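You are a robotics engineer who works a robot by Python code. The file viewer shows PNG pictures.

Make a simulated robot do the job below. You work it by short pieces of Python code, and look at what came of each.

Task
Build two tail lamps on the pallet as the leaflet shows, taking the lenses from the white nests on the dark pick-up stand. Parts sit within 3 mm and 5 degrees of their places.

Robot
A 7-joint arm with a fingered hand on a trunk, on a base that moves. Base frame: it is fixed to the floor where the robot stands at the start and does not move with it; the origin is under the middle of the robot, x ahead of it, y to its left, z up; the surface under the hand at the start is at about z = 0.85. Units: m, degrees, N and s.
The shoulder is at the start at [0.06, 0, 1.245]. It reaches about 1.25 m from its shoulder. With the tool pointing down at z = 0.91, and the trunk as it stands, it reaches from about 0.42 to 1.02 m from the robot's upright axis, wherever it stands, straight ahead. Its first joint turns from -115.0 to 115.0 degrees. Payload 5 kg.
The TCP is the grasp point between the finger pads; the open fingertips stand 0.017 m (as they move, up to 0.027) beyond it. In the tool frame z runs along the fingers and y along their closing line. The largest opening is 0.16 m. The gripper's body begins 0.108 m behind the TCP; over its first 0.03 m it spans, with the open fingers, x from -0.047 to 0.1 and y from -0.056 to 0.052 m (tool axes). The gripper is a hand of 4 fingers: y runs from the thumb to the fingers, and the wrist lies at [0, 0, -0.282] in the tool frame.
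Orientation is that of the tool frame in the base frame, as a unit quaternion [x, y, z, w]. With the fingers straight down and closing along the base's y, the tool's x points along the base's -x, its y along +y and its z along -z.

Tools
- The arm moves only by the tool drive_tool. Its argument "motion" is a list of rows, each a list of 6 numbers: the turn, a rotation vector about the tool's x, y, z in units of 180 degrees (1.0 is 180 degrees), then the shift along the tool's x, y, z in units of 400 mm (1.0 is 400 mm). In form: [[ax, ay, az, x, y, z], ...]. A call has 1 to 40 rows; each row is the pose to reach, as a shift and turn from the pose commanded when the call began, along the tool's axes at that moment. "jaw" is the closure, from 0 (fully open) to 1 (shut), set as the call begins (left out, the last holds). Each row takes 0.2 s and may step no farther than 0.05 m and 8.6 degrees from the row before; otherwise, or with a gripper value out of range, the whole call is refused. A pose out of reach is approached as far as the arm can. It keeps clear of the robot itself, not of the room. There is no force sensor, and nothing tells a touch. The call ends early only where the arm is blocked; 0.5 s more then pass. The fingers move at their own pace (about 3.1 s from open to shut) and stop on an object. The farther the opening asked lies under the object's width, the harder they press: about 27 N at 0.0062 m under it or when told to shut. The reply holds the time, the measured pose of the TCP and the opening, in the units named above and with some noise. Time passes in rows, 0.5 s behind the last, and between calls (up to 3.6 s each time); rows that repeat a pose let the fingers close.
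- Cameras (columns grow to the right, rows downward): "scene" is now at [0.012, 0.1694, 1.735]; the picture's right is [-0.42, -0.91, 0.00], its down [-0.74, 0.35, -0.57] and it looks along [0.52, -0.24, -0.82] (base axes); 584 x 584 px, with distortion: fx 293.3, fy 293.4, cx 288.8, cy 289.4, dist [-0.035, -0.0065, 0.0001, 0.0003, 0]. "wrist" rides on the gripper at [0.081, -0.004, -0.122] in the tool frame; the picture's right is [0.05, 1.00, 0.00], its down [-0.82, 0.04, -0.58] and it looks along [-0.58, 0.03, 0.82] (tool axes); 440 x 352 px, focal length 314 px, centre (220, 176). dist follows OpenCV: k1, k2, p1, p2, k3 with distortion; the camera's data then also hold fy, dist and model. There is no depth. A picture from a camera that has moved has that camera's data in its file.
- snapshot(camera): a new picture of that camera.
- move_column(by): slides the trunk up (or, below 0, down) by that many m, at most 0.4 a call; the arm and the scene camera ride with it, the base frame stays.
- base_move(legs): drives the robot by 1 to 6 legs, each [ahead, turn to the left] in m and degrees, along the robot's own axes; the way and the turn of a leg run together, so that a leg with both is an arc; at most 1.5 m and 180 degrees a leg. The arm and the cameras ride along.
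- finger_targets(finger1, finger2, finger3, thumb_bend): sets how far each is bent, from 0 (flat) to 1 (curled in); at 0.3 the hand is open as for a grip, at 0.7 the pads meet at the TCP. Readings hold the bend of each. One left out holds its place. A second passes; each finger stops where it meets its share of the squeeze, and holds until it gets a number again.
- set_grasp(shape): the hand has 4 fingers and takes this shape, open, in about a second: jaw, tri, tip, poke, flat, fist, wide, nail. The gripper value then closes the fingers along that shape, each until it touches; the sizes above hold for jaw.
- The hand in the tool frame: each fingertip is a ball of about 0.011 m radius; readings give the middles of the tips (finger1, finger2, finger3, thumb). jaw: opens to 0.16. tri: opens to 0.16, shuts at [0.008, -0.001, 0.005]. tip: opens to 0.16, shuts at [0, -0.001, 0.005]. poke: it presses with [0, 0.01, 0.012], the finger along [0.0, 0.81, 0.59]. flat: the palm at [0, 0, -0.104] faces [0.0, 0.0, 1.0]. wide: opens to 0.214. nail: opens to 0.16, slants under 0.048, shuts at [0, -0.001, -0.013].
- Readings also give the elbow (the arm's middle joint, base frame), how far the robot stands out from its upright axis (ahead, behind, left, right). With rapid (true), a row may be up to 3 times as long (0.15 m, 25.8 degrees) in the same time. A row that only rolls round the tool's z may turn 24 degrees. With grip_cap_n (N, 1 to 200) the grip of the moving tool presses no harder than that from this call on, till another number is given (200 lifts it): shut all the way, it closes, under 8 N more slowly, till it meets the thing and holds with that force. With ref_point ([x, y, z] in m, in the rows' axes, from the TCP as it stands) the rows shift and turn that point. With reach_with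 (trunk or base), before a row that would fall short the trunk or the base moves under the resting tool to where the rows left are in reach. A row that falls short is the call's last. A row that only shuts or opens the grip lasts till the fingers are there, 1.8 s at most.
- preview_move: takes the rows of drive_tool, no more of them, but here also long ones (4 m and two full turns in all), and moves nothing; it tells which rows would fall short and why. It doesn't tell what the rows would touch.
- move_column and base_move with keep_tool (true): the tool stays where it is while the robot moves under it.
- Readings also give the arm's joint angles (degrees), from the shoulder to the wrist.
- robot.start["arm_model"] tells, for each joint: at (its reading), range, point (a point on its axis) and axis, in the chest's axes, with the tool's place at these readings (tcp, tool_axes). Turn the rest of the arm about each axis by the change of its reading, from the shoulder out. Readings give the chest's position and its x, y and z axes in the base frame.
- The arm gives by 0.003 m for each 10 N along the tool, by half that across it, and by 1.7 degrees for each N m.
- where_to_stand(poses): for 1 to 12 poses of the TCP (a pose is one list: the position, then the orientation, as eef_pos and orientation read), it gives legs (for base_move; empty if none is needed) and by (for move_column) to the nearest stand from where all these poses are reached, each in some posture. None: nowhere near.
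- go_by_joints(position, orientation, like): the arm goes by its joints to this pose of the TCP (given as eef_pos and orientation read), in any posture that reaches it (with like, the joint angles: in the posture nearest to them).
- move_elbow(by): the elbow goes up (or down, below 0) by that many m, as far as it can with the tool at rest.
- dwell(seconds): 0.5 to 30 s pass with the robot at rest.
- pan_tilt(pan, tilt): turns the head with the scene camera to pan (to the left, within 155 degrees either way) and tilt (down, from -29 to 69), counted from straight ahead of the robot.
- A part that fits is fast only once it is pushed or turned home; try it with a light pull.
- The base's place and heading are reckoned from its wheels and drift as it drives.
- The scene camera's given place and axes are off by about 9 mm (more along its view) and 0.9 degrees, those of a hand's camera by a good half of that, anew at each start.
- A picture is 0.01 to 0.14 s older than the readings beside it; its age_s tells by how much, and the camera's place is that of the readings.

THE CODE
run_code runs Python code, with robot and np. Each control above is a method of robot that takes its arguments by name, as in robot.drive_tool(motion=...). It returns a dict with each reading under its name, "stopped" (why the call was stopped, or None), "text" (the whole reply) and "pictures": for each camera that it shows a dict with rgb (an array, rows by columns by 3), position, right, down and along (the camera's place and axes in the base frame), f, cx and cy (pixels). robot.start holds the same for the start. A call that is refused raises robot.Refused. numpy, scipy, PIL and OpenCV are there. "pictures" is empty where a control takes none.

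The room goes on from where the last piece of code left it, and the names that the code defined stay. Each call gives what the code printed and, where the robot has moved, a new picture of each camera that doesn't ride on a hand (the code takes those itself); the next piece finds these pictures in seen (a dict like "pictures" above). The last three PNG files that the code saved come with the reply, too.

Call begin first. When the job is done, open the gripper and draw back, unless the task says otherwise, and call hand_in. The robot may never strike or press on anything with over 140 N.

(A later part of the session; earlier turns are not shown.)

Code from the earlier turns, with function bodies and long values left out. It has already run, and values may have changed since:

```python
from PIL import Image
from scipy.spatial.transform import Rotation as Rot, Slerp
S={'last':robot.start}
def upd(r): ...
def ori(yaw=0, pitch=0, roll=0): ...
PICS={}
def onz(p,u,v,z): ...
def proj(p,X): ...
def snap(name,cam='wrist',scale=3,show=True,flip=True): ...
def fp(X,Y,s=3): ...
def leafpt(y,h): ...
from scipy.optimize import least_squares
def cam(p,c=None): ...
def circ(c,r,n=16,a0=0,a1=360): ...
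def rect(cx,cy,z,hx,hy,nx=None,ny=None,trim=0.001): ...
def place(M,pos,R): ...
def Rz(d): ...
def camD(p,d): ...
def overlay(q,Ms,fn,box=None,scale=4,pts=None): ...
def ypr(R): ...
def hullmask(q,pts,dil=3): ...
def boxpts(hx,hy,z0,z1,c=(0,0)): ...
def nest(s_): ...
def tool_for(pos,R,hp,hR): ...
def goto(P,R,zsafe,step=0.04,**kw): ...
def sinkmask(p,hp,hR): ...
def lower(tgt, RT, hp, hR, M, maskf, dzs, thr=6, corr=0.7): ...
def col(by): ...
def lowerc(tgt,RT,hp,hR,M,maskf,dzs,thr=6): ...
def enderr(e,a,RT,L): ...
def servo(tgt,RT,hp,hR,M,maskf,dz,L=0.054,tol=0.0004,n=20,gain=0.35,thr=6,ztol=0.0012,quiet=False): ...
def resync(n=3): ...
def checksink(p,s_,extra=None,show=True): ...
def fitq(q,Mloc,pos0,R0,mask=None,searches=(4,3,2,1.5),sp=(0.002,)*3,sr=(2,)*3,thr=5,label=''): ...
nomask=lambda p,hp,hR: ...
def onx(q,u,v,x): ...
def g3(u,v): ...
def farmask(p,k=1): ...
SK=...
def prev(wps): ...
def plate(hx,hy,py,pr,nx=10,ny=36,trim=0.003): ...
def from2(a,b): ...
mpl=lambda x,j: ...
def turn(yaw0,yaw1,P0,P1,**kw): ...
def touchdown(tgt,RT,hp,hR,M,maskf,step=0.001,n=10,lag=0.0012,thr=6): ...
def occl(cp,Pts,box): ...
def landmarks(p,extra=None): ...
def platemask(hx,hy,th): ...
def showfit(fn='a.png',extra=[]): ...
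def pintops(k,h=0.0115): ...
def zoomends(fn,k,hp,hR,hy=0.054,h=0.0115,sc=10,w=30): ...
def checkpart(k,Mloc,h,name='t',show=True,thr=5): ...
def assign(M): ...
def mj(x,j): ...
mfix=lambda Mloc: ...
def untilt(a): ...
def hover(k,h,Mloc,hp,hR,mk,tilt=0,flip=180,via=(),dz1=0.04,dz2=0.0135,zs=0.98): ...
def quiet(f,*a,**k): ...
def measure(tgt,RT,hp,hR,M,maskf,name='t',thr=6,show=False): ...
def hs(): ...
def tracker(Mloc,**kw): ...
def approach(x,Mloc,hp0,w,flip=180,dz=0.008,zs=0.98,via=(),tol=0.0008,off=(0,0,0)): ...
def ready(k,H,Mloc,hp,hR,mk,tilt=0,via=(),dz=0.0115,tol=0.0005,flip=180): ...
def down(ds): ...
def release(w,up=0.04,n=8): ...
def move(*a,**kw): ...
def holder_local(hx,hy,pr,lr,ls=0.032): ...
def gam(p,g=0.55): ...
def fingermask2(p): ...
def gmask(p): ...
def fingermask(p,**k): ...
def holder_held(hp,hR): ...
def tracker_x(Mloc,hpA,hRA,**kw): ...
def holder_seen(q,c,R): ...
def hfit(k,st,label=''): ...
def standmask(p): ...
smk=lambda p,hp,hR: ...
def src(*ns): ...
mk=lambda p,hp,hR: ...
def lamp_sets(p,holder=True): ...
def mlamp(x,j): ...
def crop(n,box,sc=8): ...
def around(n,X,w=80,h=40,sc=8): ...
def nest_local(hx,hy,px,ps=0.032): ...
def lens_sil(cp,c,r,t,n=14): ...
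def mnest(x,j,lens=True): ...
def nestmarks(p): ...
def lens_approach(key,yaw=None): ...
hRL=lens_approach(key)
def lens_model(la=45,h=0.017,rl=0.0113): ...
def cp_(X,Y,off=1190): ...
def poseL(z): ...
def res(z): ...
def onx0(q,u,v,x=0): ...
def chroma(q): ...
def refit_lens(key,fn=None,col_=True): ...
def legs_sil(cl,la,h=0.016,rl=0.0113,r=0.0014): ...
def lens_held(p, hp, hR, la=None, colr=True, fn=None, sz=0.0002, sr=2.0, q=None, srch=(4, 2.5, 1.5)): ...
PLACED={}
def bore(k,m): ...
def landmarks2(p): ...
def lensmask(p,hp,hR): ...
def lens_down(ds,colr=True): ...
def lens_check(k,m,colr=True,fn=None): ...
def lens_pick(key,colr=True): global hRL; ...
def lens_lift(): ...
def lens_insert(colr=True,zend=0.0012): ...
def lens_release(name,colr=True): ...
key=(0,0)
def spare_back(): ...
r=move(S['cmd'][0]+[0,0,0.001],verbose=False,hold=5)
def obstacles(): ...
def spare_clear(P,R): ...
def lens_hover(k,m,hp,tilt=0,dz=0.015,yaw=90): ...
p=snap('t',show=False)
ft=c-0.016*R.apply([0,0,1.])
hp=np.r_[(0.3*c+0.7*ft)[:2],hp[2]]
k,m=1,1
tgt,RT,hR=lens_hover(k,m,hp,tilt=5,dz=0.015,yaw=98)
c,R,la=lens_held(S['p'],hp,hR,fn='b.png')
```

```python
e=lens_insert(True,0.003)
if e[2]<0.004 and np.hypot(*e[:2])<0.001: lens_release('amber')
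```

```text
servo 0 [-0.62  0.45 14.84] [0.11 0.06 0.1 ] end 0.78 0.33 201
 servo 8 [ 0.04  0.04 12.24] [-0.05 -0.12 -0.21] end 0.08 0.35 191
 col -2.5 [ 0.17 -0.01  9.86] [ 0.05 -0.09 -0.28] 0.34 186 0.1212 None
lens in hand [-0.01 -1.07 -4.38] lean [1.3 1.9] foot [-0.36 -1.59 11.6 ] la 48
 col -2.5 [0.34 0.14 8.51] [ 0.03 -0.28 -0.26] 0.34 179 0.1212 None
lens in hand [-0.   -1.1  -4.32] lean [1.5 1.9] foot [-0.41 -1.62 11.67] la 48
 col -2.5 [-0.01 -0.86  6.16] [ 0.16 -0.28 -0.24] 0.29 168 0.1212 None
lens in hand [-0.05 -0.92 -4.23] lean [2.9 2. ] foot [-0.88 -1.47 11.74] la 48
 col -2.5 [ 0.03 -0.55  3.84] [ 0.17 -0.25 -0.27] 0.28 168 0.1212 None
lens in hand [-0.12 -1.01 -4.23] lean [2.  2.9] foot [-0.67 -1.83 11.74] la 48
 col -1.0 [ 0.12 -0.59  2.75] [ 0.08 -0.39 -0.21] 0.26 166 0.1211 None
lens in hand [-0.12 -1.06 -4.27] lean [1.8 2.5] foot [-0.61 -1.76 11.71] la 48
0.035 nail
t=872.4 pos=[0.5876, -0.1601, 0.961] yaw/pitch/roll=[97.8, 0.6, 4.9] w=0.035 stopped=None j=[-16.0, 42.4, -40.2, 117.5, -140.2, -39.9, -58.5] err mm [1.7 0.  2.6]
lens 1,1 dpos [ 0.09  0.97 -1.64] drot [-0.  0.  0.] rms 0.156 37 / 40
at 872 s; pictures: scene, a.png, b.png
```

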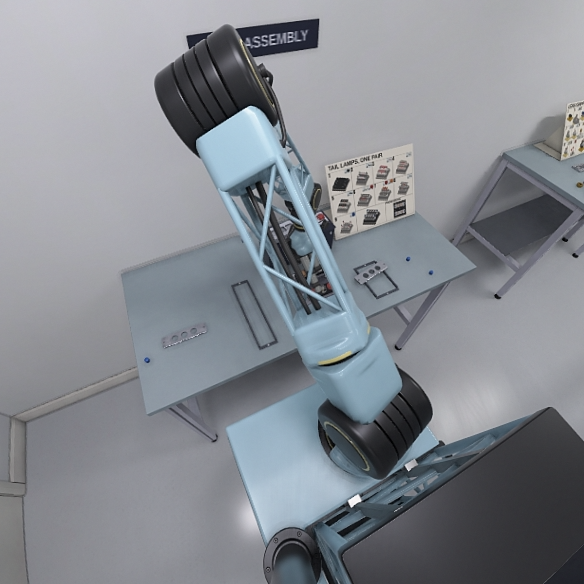

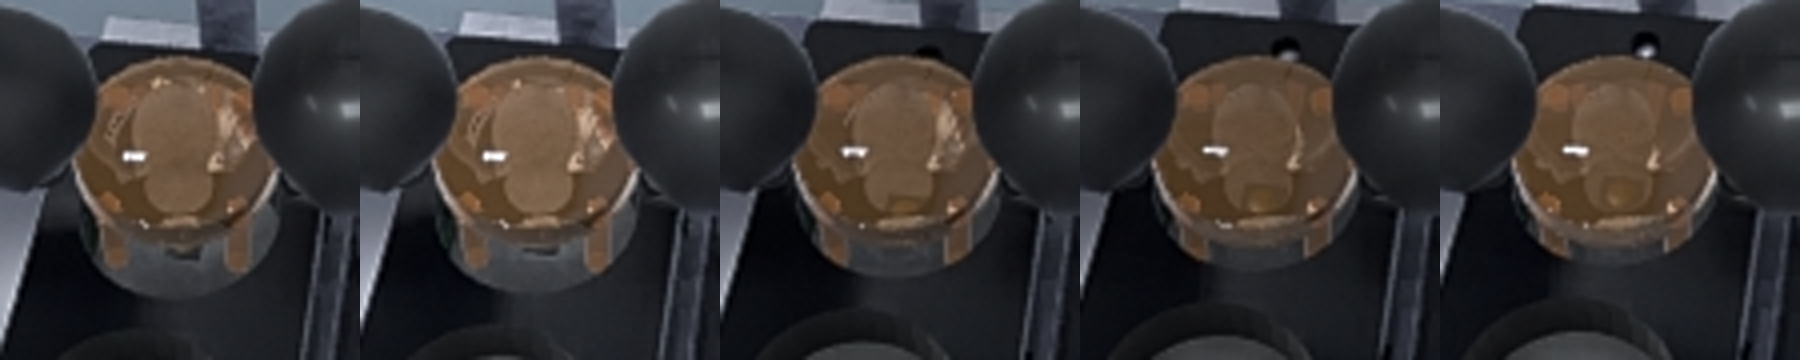

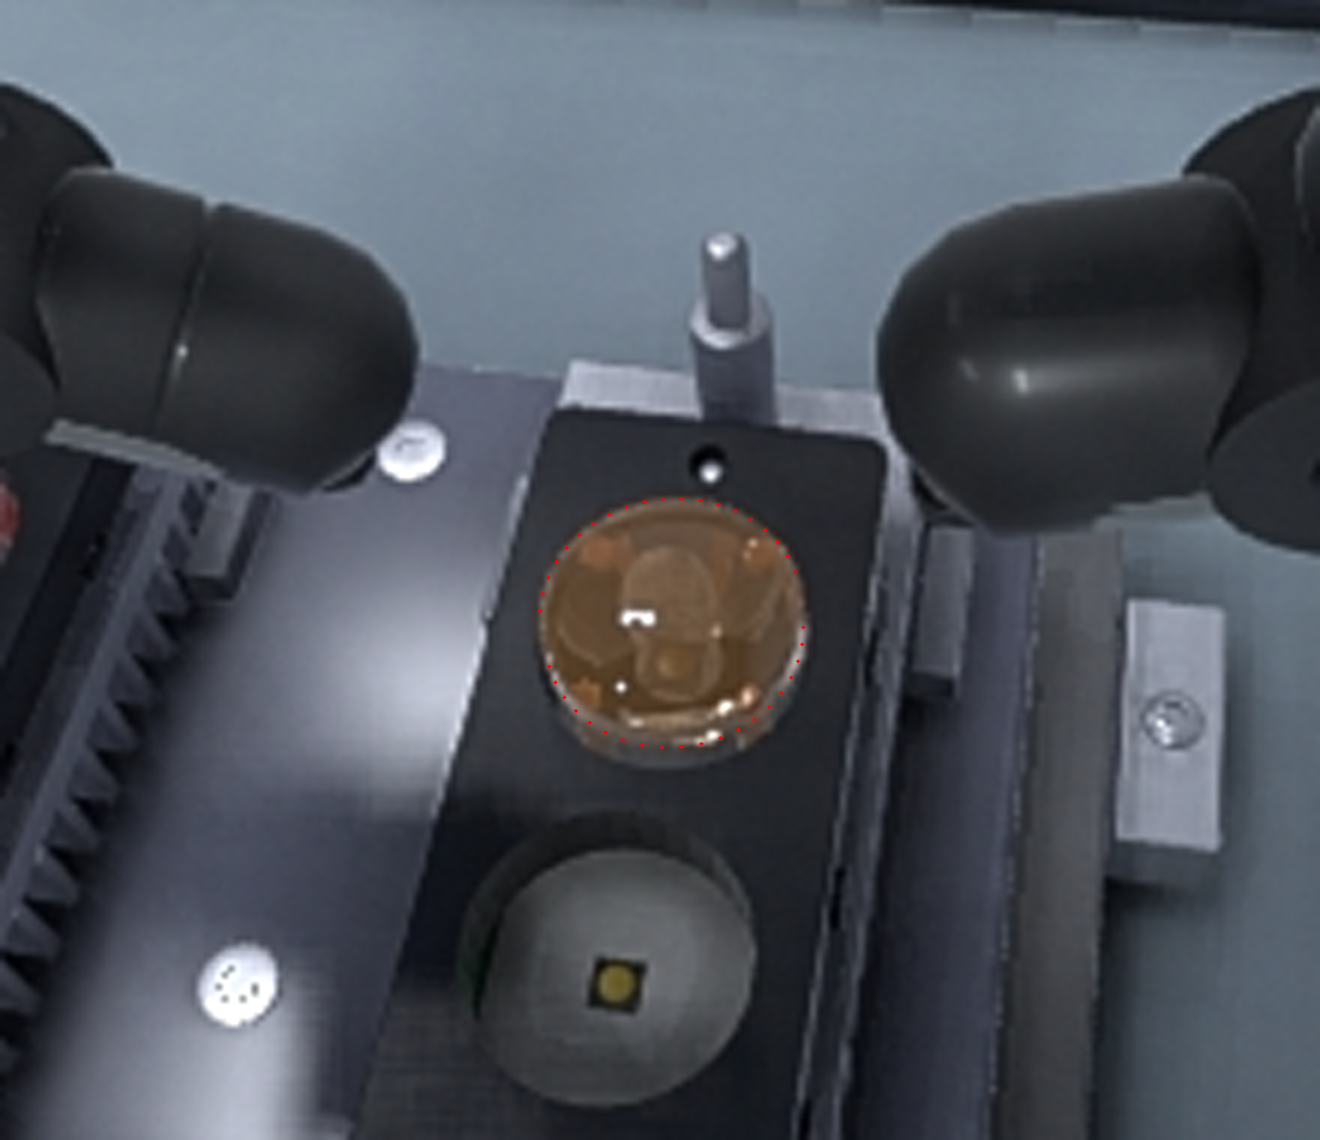

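```python
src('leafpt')
for h in (0,0.1,0.2,0.28): print(leafpt(-0.4,h))
sp_=seen['scene']
# leaflet's upper-left corner in the scene picture and in wrist views
print(onz(cam(PICS['n3']),*fp(955,787),0.85))
Image.fromarray(sp_['rgb']).crop((290,120,440,260)).resize((1200,1120),Image.BICUBIC).save('a.png')
print({k_:np.round(v,3) for k_,v in sp_.items() if k_ in('position','along')})
```

```text
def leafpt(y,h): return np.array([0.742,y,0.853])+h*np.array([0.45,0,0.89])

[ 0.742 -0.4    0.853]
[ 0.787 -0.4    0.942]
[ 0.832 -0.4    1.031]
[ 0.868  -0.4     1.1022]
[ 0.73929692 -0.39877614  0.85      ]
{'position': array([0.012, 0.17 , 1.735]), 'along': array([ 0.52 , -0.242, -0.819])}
at 872 s; pictures: a.png
```

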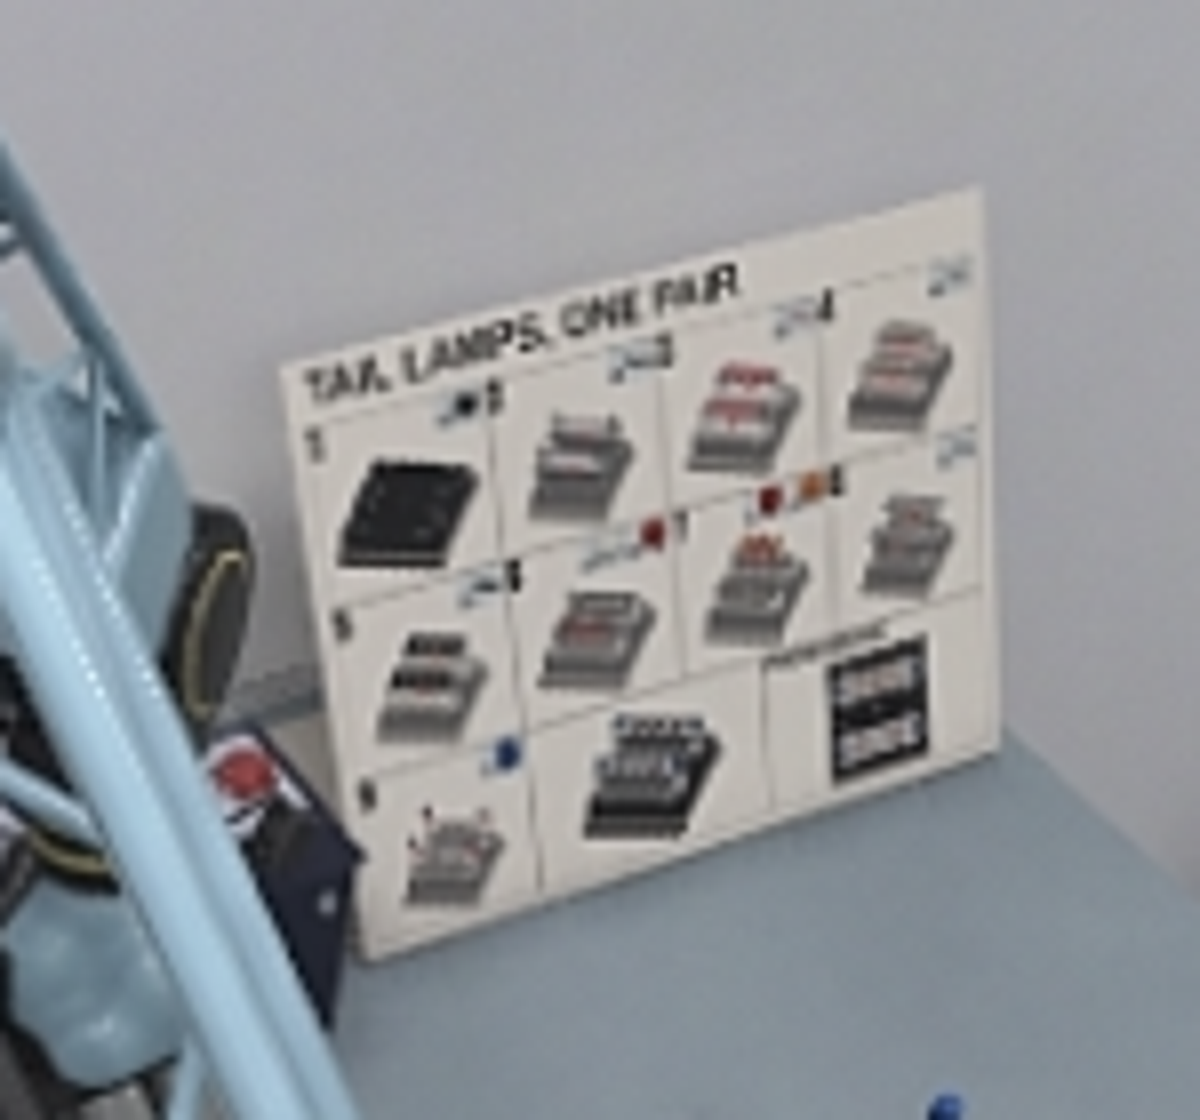

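```python
key=(1,2); hp=lens_pick(key); print(hp)
```

```text
t=875.4 pos=[0.7546, -0.3144, 1.0201] yaw/pitch/roll=[89.6, 0.2, -0.2] w=0.0269 stopped=None j=[-2.3, 53.0, -43.3, 85.7, -139.2, -57.7, -51.6] err mm [1.8 5.1 0.8]
 servo 0 [-0.86  5.07 20.32] [ 0.31 -0.17 -0.16] end 5.15 0.14 205
 servo 2 [-0.63  0.42 12.9 ] [ 0.3  -0.19 -0.16] end 0.78 0.13 207
 dpos [ 0.    0.23 -0.  ] drot [-0. -0.  0.] rms 0.122 39 / 40
 servo 0 [-0.62  0.25 12.93] [ 0.28 -0.18 -0.16] end 0.69 0.14 209
 servo 2 [-0.68  0.29  4.69] [ 0.21 -0.19 -0.15] end 0.76 0.14 192
 servo 0 [-0.68  0.29  4.68] [ 0.21 -0.19 -0.15] end 0.77 0.14 192
 servo 6 [-0.11  0.1  -0.33] [ 0.21 -0.22 -0.12] end 0.17 0.14 185
0.0165 [ 0.0003  0.0179 -0.0122  0.0003 -0.0228 -0.0131]
[ 0.07 -0.84  0.61]
0.0165
0.0165
[-0.00084395 -0.0016     -0.00338525]
at 884 s; pictures: scene, a.png
```

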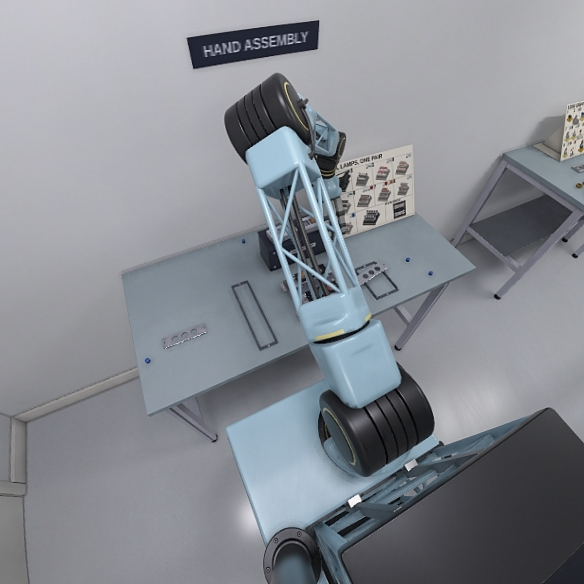

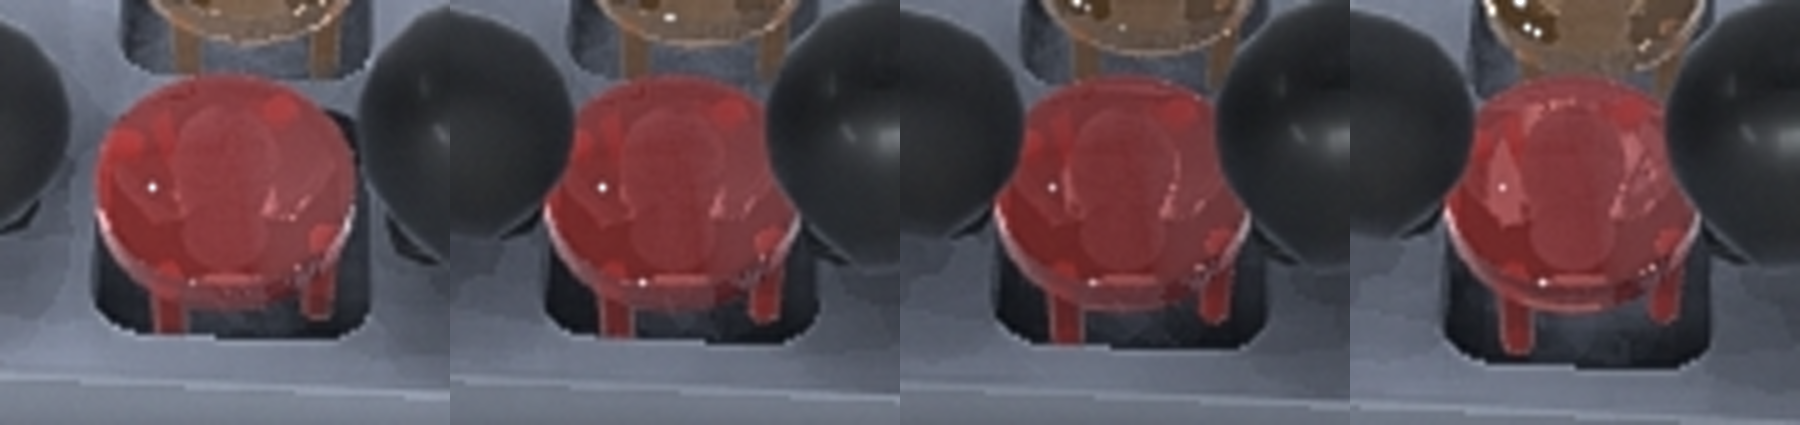

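```python
hp=np.array([-0.0004,-0.0016,-0.0038])
spare_back(); lens_lift()
p=snap('t',show=False); c,R,la=lens_held(p,hp,hRL)
ft=c-0.016*R.apply([0,0,1.]); hp=np.r_[(0.3*c+0.7*ft)[:2],hp[2]]; print(hp)
k,m=1,0
tgt,RT,hR=lens_hover(k,m,hp,tilt=5,dz=0.015,yaw=90)
c,R,la=lens_held(S['p'],hp,hR,fn='b.png'); print(S['last']['fingertips'])
```

```text
[0.14, 0.71, 0.15, 0.56] [[0.0296, 0.1095, -0.0023], [0.0003, 0.0179, -0.0122], [-0.0289, 0.1085, -0.0007], [0.0003, -0.0228, -0.0131]]
[0.1, 0.71, 0.18, 0.56] [[0.0299, 0.1138, -0.0048], [0.0003, 0.0179, -0.0122], [-0.0298, 0.1038, 0.0012], [0.0003, -0.0228, -0.0131]]
[0.08, 0.71, 0.18, 0.56] [[0.03, 0.1185, -0.0093], [0.0003, 0.0179, -0.0122], [-0.0298, 0.1038, 0.0012], [0.0003, -0.0228, -0.0131]]
lens in hand [-0.37 -1.61 -3.72] lean [-0.3 -1.4] foot [-0.27 -1.21 12.27] la 57
[-0.00030136 -0.00132826 -0.0038    ]
clear [16.7 -3.2]
t=893.1 pos=[0.5815, -0.1936, 0.9628] yaw/pitch/roll=[89.9, -0.2, 5.0] w=0.1306 stopped=None j=[-14.6, 43.8, -43.1, 116.6, -138.3, -41.8, -55.4] err mm [-3.1 -3.3  1. ]
 servo 0 [-4.41 -3.49 38.29] [-0.01 -0.15 -0.03] end 5.62 0.21 324
 servo 3 [ 0.44 -0.08 28.38] [-0.03 -0.15 -0.01] end 0.45 0.19 305
 servo 0 [ 0.45 -0.07 28.36] [-0.03 -0.14 -0.01] end 0.46 0.2 306
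 servo 1 [-0.41  0.12 16.07] [ 0.02 -0.12  0.02] end 0.43 0.2 270
lens in hand [ 0.06 -1.44 -3.7 ] lean [ 2.6 -0.3] foot [-0.66 -1.35 12.29] la 60
[[0.0296, 0.1194, -0.0117], [0.0003, 0.0179, -0.0122], [-0.0298, 0.1038, 0.0012], [0.0003, -0.0228, -0.0131]]
at 896 s; pictures: scene, b.png
```

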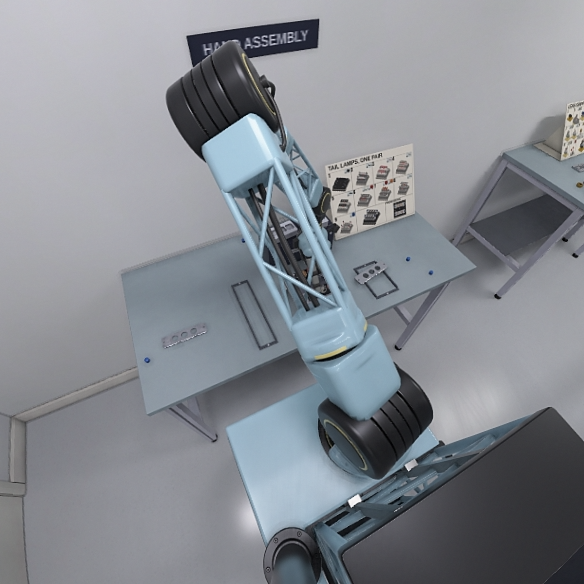

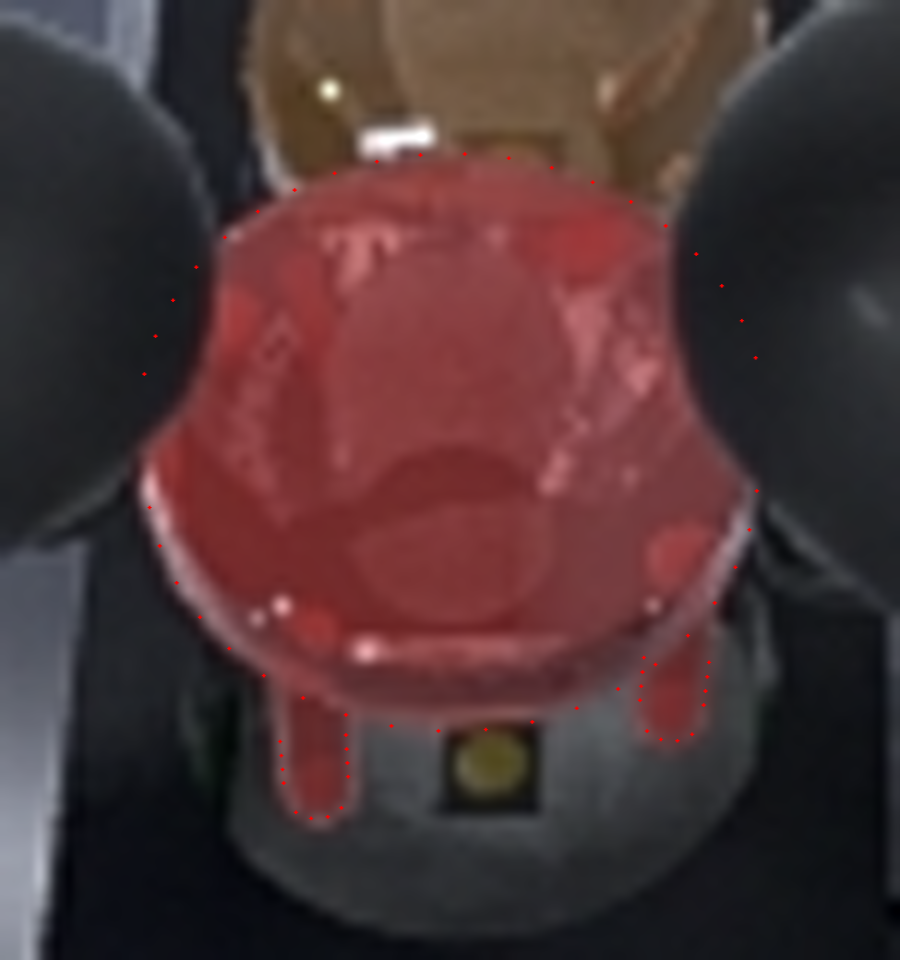

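```python
for i in range(4):
    r=upd(robot.finger_targets(finger3=0.0)); print(r['bend'],r['fingertips'])
    if r['fingertips'][2][1]>0.113: break
Pt,Rg=tool_for(tgt+[0,0,0.003],RT,hp,hR); print(spare_clear(Pt,Rg))
p=snap('t',show=False); c,R,la=lens_held(p,hp,hR)
```

```text
[0.02, 0.71, 0.2, 0.56] [[0.0305, 0.1234, -0.0124], [0.0003, 0.0179, -0.0122], [-0.0304, 0.1024, 0.0028], [0.0003, -0.0228, -0.0131]]
[0.05, 0.71, 0.22, 0.56] [[0.0301, 0.1199, -0.0102], [0.0003, 0.0179, -0.0122], [-0.0295, 0.0994, 0.0029], [0.0003, -0.0228, -0.0131]]
[0.09, 0.71, 0.18, 0.56] [[0.0299, 0.115, -0.0073], [0.0003, 0.0179, -0.0122], [-0.0297, 0.1048, 0.0006], [0.0003, -0.0228, -0.0131]]
[0.14, 0.71, 0.14, 0.56] [[0.0304, 0.1091, -0.0018], [0.0003, 0.0179, -0.0122], [-0.0303, 0.1084, -0.0028], [0.0003, -0.0228, -0.0131]]
[2.5 2.9]
lens in hand [ 0.09 -1.39 -3.66] lean [ 1.6 -0.7] foot [-0.35 -1.18 12.34] la 60
at 900 s; pictures: scene
```

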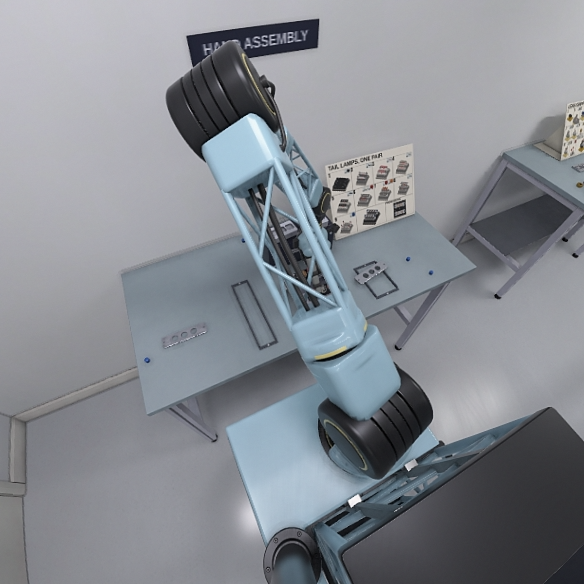

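```python
e=lens_insert(True,0.0035); print(S['last']['fingertips'])
if e[2]<0.0046 and np.hypot(*e[:2])<0.001: lens_release('red')
```

```text
servo 0 [-0.26  0.31 16.05] [ 0.01 -0.12  0.02] end 0.41 0.19 263
 servo 6 [ 0.18  0.06 12.1 ] [-0.02 -0.16  0.03] end 0.2 0.22 257
 col -2.5 [ 0.06 -0.19 10.14] [-0.03 -0.13 -0.02] 0.21 252 0.1223 None
lens in hand [ 0.21 -1.3  -3.65] lean [ 4.  -0.3] foot [-0.9  -1.22 12.31] la 60
 col -2.5 [-0.47 -0.74  8.4 ] [ 0.01 -0.39 -0.06] 0.26 273 0.1223 None
lens in hand [-0.65 -0.53 -3.69] lean [-0.5  1.6] foot [-0.5  -0.97 12.3 ] la 60
 col -2.5 [-0.32 -1.81  6.61] [-0.02 -0.4  -0.08] 0.26 269 0.1236 None
lens in hand [ 0.06 -0.79 -3.78] lean [ 6.3 -0.8] foot [-1.69 -0.55 12.12] la 60
 col -2.5 [ 0.23 -1.5   3.91] [ 0.06 -0.33 -0.03] 0.25 274 0.1266 None
lens in hand [ 0.26 -0.34 -3.83] lean [1.4 1.6] foot [-0.12 -0.8  12.16] la 60
 col -0.6 [ 0.38 -1.46  3.83] [ 0.02 -0.42 -0.07] 0.24 269 0.1265 None
lens in hand [ 0.4  -0.33 -3.82] lean [2.6 0.8] foot [-0.33 -0.55 12.16] la 60
 col -0.5 [ 0.32 -1.08  3.45] [ 0.01 -0.46 -0.06] 0.26 266 0.1265 None
lens in hand [ 0.49  0.34 -3.87] lean [1.8 2.9] foot [ 0.   -0.46 12.1 ] la 60
[[0.0306, 0.1155, -0.0072], [0.0, 0.0195, -0.0115], [-0.0303, 0.1084, -0.0028], [0.0002, -0.0225, -0.0142]]
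at 906 s; pictures: scene
```

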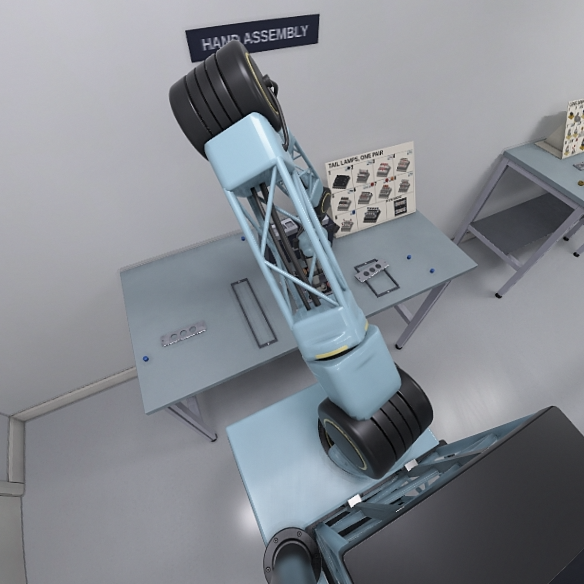

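```python
e,a,F=measure(tgt,RT,hp,hR,landmarks2,lensmask); print(np.round(e*1e3,2)); showfit('a.png',extra=[circ(bore(k,m),0.0136,30)])
Image.fromarray(crop('t',(165,140,275,235),10)).save('b.png')
```

```text
[ 0.33 -1.09  3.48]
at 906 s; pictures: a.png, b.png
```

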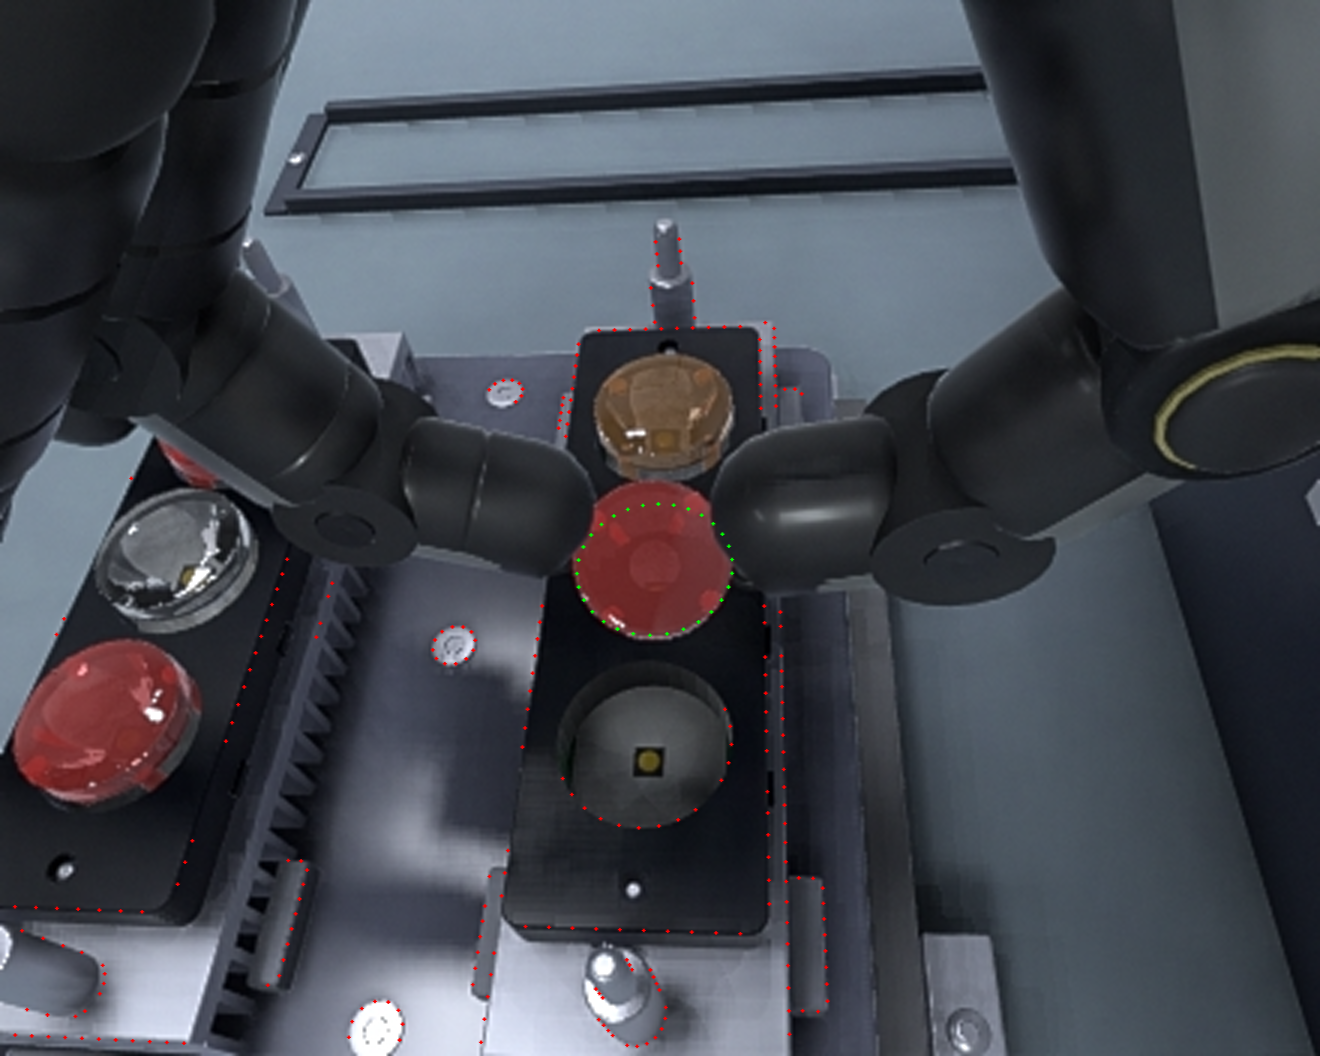

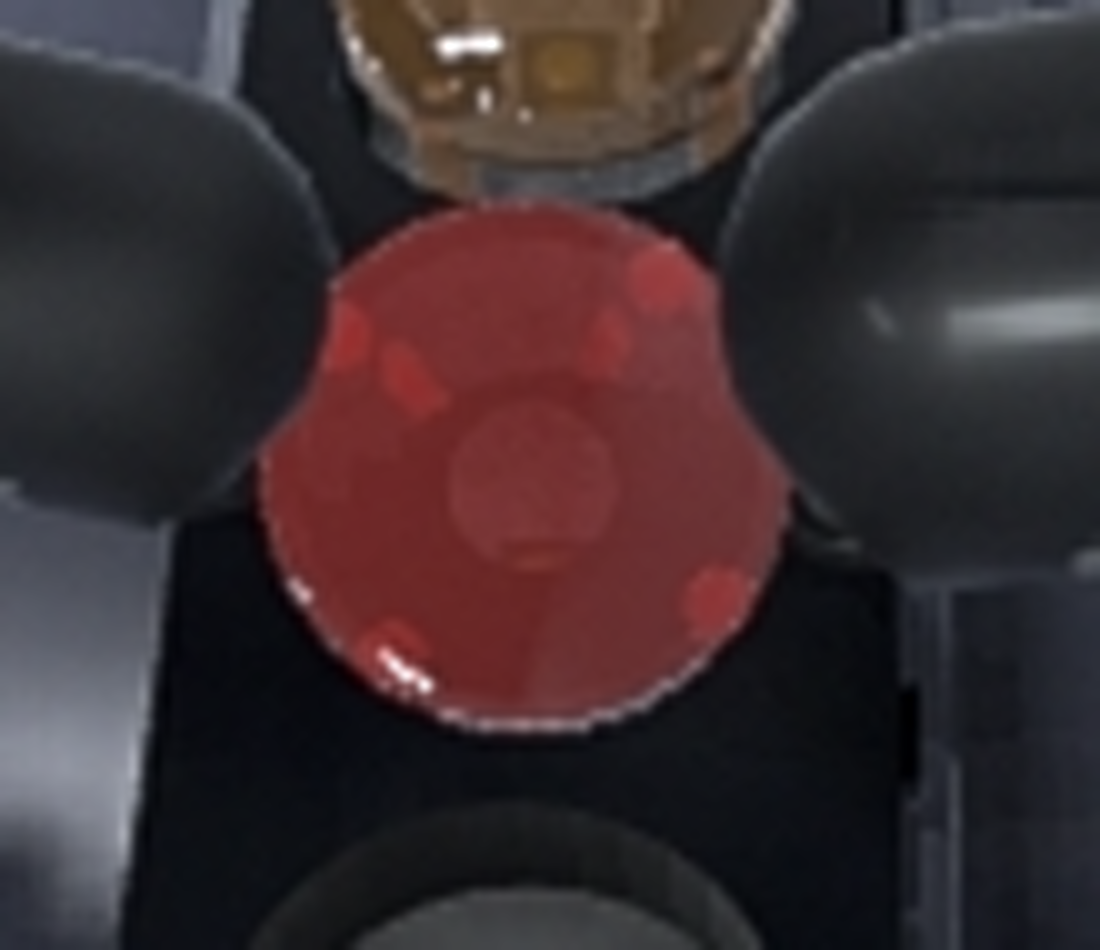

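```python
p=S['p']; q=camD(p,S['F']['D'][0]); B=bore(1,0)
def cq(X,Y): return np.array([440-(165+X/10),352-(140+Y/10)])
rimp=[cq(540,201),cq(430,218),cq(345,277),cq(260,470),cq(290,590),cq(380,690),cq(520,732),cq(650,705),cq(750,620),cq(793,510),cq(700,262)]
tops={60:cq(668,282),240:cq(395,650),330:cq(716,602),150:cq(338,335)}
ends={60:cq(600,355),150:cq(425,397)}
def res(z):
    c=B+z[:3]*1e-3; R=Rot.from_rotvec(np.radians([z[3],z[4],0]))*Rz(z[5]); top=proj(q,R.apply(circ((0,0,0),0.0129,720)[:,:3])+c)
    L=lambda a,h: proj(q,R.apply([0.0113*np.cos(np.radians(a)),0.0113*np.sin(np.radians(a)),-h])+c)[0]
    o=[np.linalg.norm(top-u,axis=1).min() for u in rimp]
    for a,u in tops.items(): o+=list(L(a,0.002)-u)
    o+=list(proj(q,R.apply([0,0,-0.015])+c)[0]-cq(532,485))
    return np.r_[o,(z[2]-9.5)/0.7]
o=least_squares(res,[1,-1,9.5,30,5,0],diff_step=1e-2); print(np.round(o.x,2),np.round(o.fun,1)); z=o.x
cL=B+z[:3]*1e-3; RL=Rot.from_rotvec(np.radians([z[3],z[4],0]))*Rz(z[5])
for a in(60,150,240,330): print(a,np.round((RL.apply([0.0113*np.cos(np.radians(a)),0.0113*np.sin(np.radians(a)),-0.016])+cL-B)*1e3,1))
print('flange near',np.round((RL.apply([0,-0.013,-0.004])+cL-B)*1e3,1))
overlay(q,[place(lens_model(60,0.016),cL,RL),circ(B,0.0136,40)],'a.png',box=(175,145,265,230),scale=11)
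```

```text
[ 1.   -5.08  9.93 29.63  5.46 -4.37] [ 0.3  0.4  0.1  0.4  0.4  0.4  0.1  0.3  0.5  0.4  0.3  0.6 -0.2  0.1
 -0.4  0.1 -0.  -0.7  0.   0.   0.2  0.6]
60 [ 6.1 11.1  0.1]
150 [-9.6  8.1  0.1]
240 [-7.  -5.4 -7.9]
330 [ 8.7 -2.5 -7.9]
flange near [ -0.7 -14.4   0.2]
at 906 s; pictures: a.png
```

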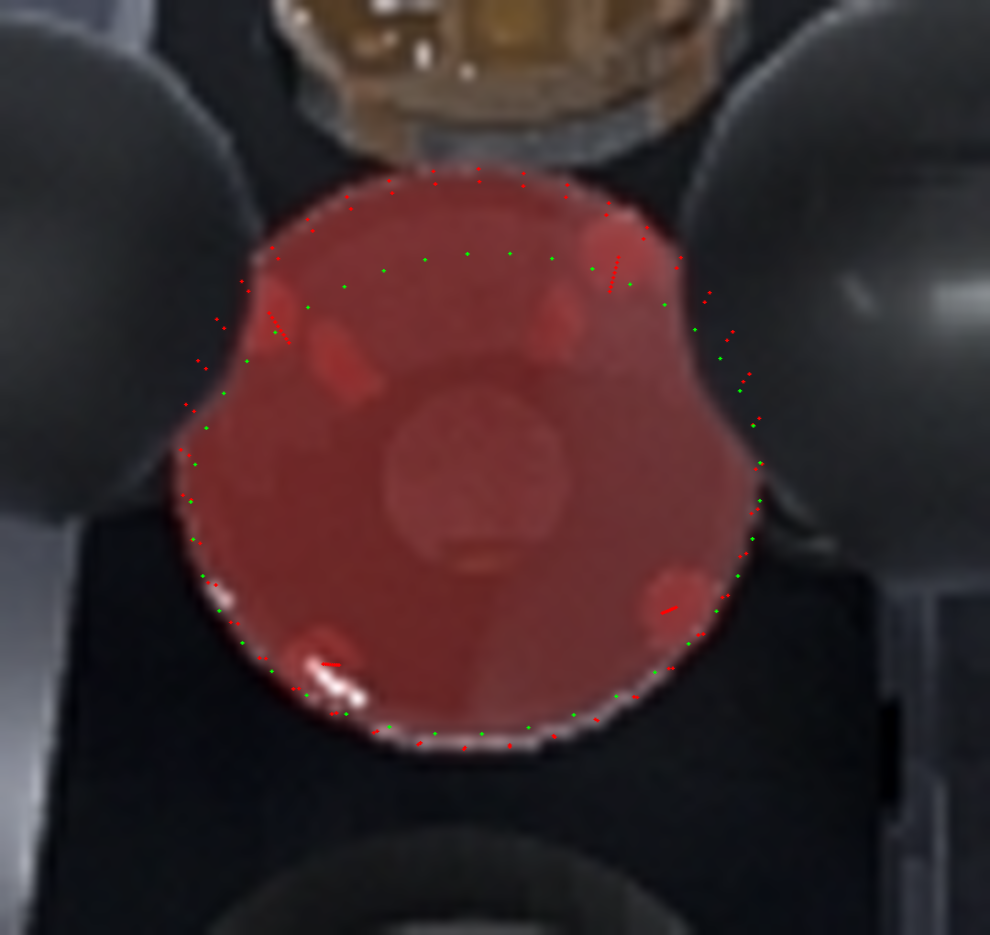

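```python
ims=[crop('t',(175,145,265,230),5)]
for d in ([0,-0.001,0],[0,-0.001,0],[0,0,-0.001]):
    move(S['cmd'][0]+d,step=0.003,verbose=False)
    e,a,F=measure(tgt,RT,hp,hR,landmarks2,lensmask); print(np.round(e*1e3,2),np.round(np.degrees(a),2),S['last']['fingertips'])
    ims.append(crop('t',(175,145,265,230),5))
Image.fromarray(np.hstack(ims)).save('a.png')
```

```text
[ 0.37 -1.12  3.4 ] [ 0.01 -0.47 -0.08] [[0.0306, 0.1155, -0.0072], [0.0, 0.0195, -0.0115], [-0.0303, 0.1084, -0.0028], [0.0002, -0.0225, -0.0142]]
[ 0.34 -1.23  3.25] [ 0.03 -0.46 -0.03] [[0.0306, 0.1155, -0.0072], [0.0, 0.0195, -0.0115], [-0.0303, 0.1084, -0.0028], [0.0002, -0.0225, -0.0142]]
[ 0.32 -1.43  2.94] [-0.  -0.5 -0. ] [[0.0306, 0.1155, -0.0072], [0.0, 0.0195, -0.0115], [-0.0303, 0.1084, -0.0028], [0.0002, -0.0225, -0.0142]]
at 907 s; pictures: scene, a.png
```

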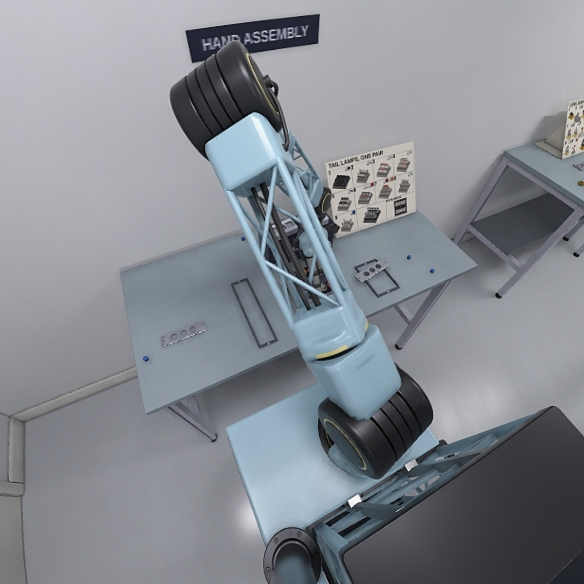

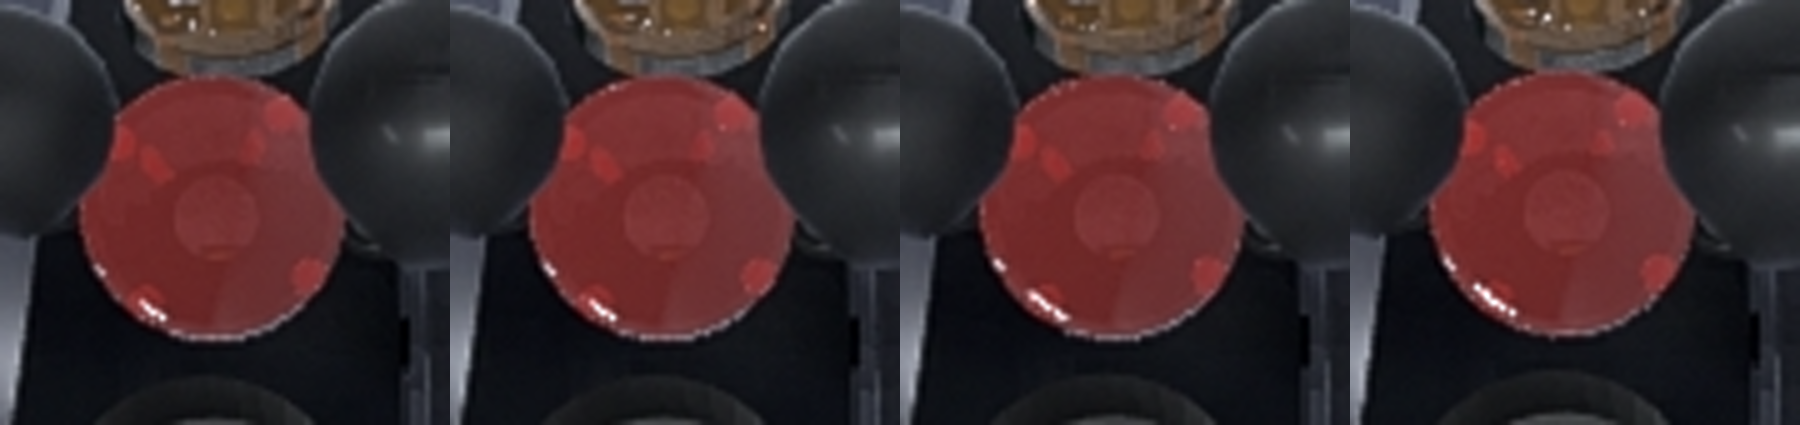

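```python
move(S['cmd'][0]+[0,0.002,0.002],step=0.003,verbose=False)
e,a,F=measure(tgt,RT,hp,hR,landmarks2,lensmask); print(np.round(e*1e3,2),np.round(np.degrees(a),2),S['last']['fingertips'])
Image.fromarray(crop('t',(165,140,275,235),10)).save('a.png')
t_,Rt_=S['true']; hpW=Rt_.inv().apply(cL-t_); hRW=Rt_.inv()*RL
def legs_of(c,R,h=0.016): return R.apply([[0.0113*np.cos(np.radians(a)),0.0113*np.sin(np.radians(a)),-h] for a in(60,150,240,330)])+c
def wedge_pose(tx,ty,yaw,zfar,off=0):
    R=Rz(yaw)*Rot.from_rotvec(np.radians([tx,ty,0]))*Rz(z[5]); L=legs_of(np.zeros(3),R); c=np.array([0,0,zfar-L[:,2].max()]); L=L+c
    ax=R.apply([0,0,1.]); X=np.array([l+ax*max(0,-l[2])/ax[2] for l in L]); Pn=np.vstack([L,X])[:,:2]
    from scipy.optimize import minimize
    o=minimize(lambda d:np.linalg.norm(Pn*1e3+d,axis=1).max(),[0,0.],method='Nelder-Mead',options=dict(initial_simplex=[[0,0],[1,0],[0,1]]))
    return B+c+np.r_[o.x*1e-3,0],R,o.fun
for tx,ty,yaw,zf in((30,5.5,0,0),(20,5.5,0,-.002),(12,5.5,0,-.002),(12,5.5,15,-.002),(12,5.5,22,-.002),(8,5.5,15,-.002),(8,5.5,22,-.002),(8,7,22,-.002),(15,6,20,-.002)):
    c,R,rr=wedge_pose(tx,ty,yaw,zf); P,Rg=tool_for(c,R,hpW,hRW); print(tx,ty,yaw,np.round((c-B)*1e3,1),'r',round(rr,2),'clear',spare_clear(P,Rg),ypr(Rg))
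```

```text
[ 0.5  -1.13  3.58] [ 0.03 -0.44 -0.09] [[0.0306, 0.1155, -0.0072], [0.0, 0.0195, -0.0115], [-0.0303, 0.1084, -0.0028], [0.0002, -0.0225, -0.0142]]
30 5.5 0 [ 1.  -5.6  9.7] r 12.25 clear [10.1  2.5] [89.9  0.4  4.6]
20 5.5 0 [ 1.1 -4.   9.9] r 12.06 clear [13.4 -1.6] [90.37 -9.58  4.56]
12 5.5 0 [ 1.2 -2.6 11.4] r 11.73 clear [17.5 -4.1] [ 90.76 -17.57   4.6 ]
12 5.5 15 [ 1.8 -2.2 11.4] r 11.73 clear [11. -1.] [105.76 -17.57   4.6 ]
12 5.5 22 [ 2.1 -2.  11.4] r 11.73 clear [ 2.7 -1.3] [112.76 -17.57   4.6 ]
8 5.5 15 [ 1.7 -1.4 12. ] r 11.6 clear [13.5 -2.1] [105.97 -21.56   4.65]
8 5.5 22 [ 1.9 -1.2 12. ] r 11.6 clear [ 5.  -2.6] [112.97 -21.56   4.65]
8 7 22 [ 2.1 -1.1 11.7] r 11.67 clear [ 7.1 -0.7] [113.66 -21.52   6.26]
15 6 20 [ 2.3 -2.5 10.8] r 11.87 clear [3.  0.5] [110.8  -14.57   5.08]
at 907 s; pictures: scene, a.png
```

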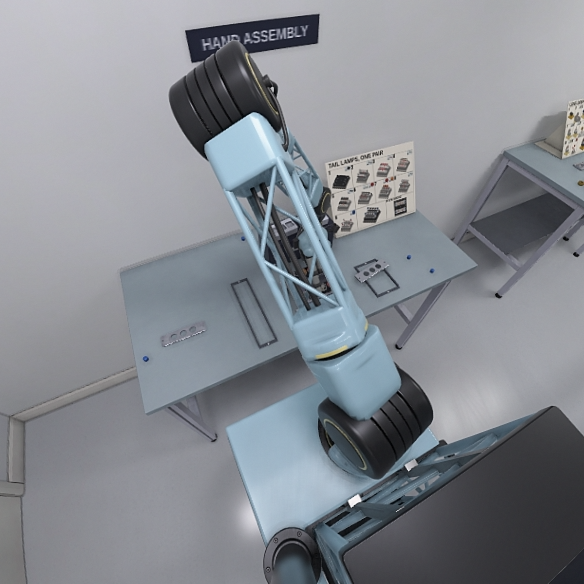

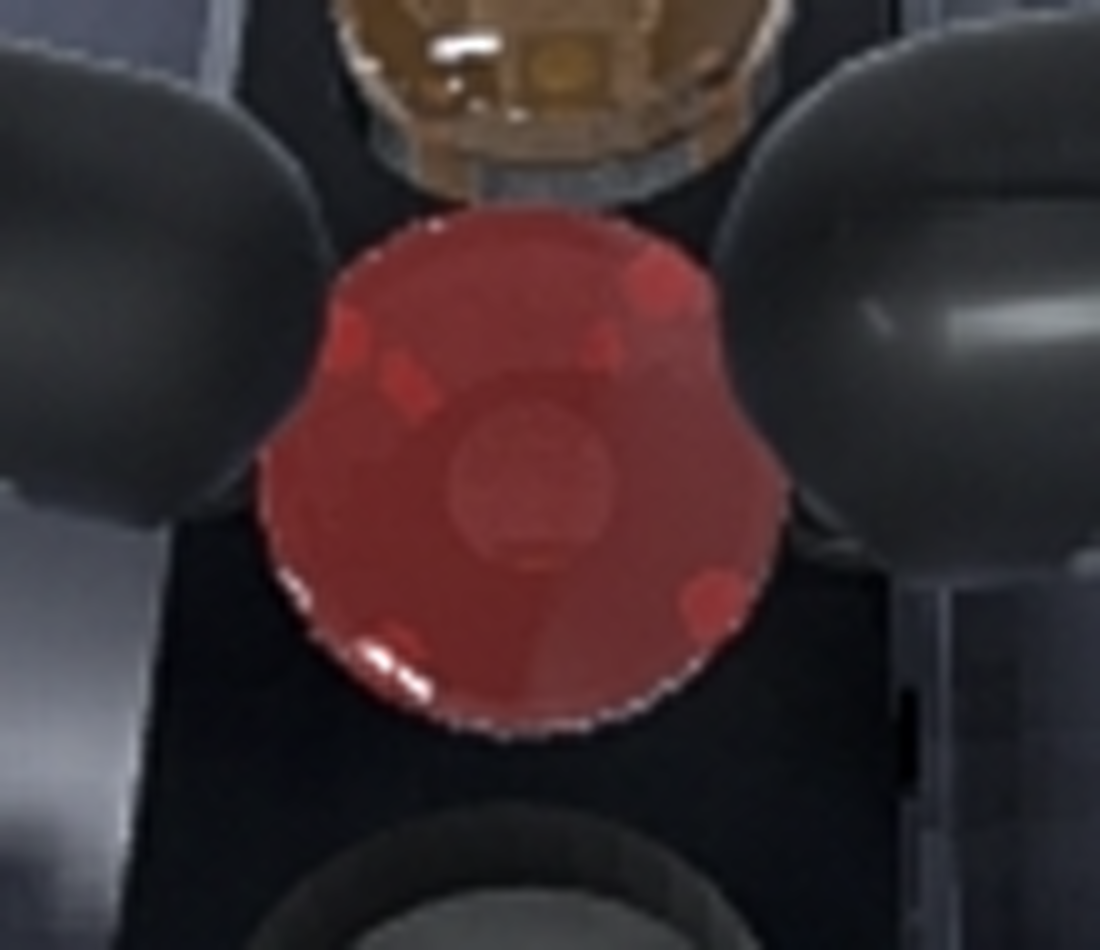

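```python
def lens_to(c,R,step=0.002):
    t_,Rt_=S['true']; P,Rg=tool_for(c,R,hpW,hRW); p0,R0=S['cmd']; dR=Rg*Rt_.inv()
    move(p0+P-t_,dR*R0,step=step,astep=2,verbose=False)
    e,a,F=measure(c,R,hpW,hRW,landmarks2,lensmask); print(np.round(e*1e3,2),np.round(np.degrees(a),2),round(F['rms'],2),F['n'],S['last']['fingertips']); return e
ims=[]
c,R,_=wedge_pose(12,5.5,15,0.0015); print(prev([tool_for(c,R,hpW,hRW)]))
for tx,ty,yaw,zf in((29.6,5.5,0,0.002),(24,5.5,5,0.002),(18,5.5,10,0.002),(12,5.5,15,0.002)):
    c,R,_=wedge_pose(tx,ty,yaw,zf); lens_to(c,R); ims.append(crop('t',(175,145,265,230),5))
Image.fromarray(np.hstack(ims)).save('a.png'); showfit('b.png',extra=[circ(B,0.0136,30)])
```

```text
every row is in reach
fingertips at the last pose, as now bent (base frame): [[0.481, -0.244, 0.961], [0.567, -0.191, 0.949], [0.474, -0.189, 0.937], [0.607, -0.181, 0.948]]
[-0.67  1.13 -1.28] [0.07 0.06 0.03] 0.27 272 [[0.0299, 0.1115, -0.0042], [0.0, 0.0195, -0.0115], [-0.0303, 0.1084, -0.0028], [0.0002, -0.0225, -0.0142]]
[-0.21 -1.16  0.48] [-0.23 -0.35 -0.  ] 0.32 336 [[0.0297, 0.1072, -0.0012], [0.0, 0.0195, -0.0115], [-0.0303, 0.1084, -0.0028], [0.0002, -0.0225, -0.0142]]
[ 0.09  0.41 -0.44] [-0.02  0.14  0.09] 0.34 340 [[0.0305, 0.1044, 0.0006], [0.0, 0.0195, -0.0115], [-0.0303, 0.1084, -0.0028], [0.0002, -0.0225, -0.0142]]
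[ 0.3   0.22 -0.18] [-0.29  0.43 -0.17] 0.32 349 [[0.0305, 0.1044, 0.0006], [0.0, 0.0195, -0.0115], [-0.0303, 0.1084, -0.0028], [0.0002, -0.0225, -0.0142]]
at 912 s; pictures: scene, a.png, b.png
```

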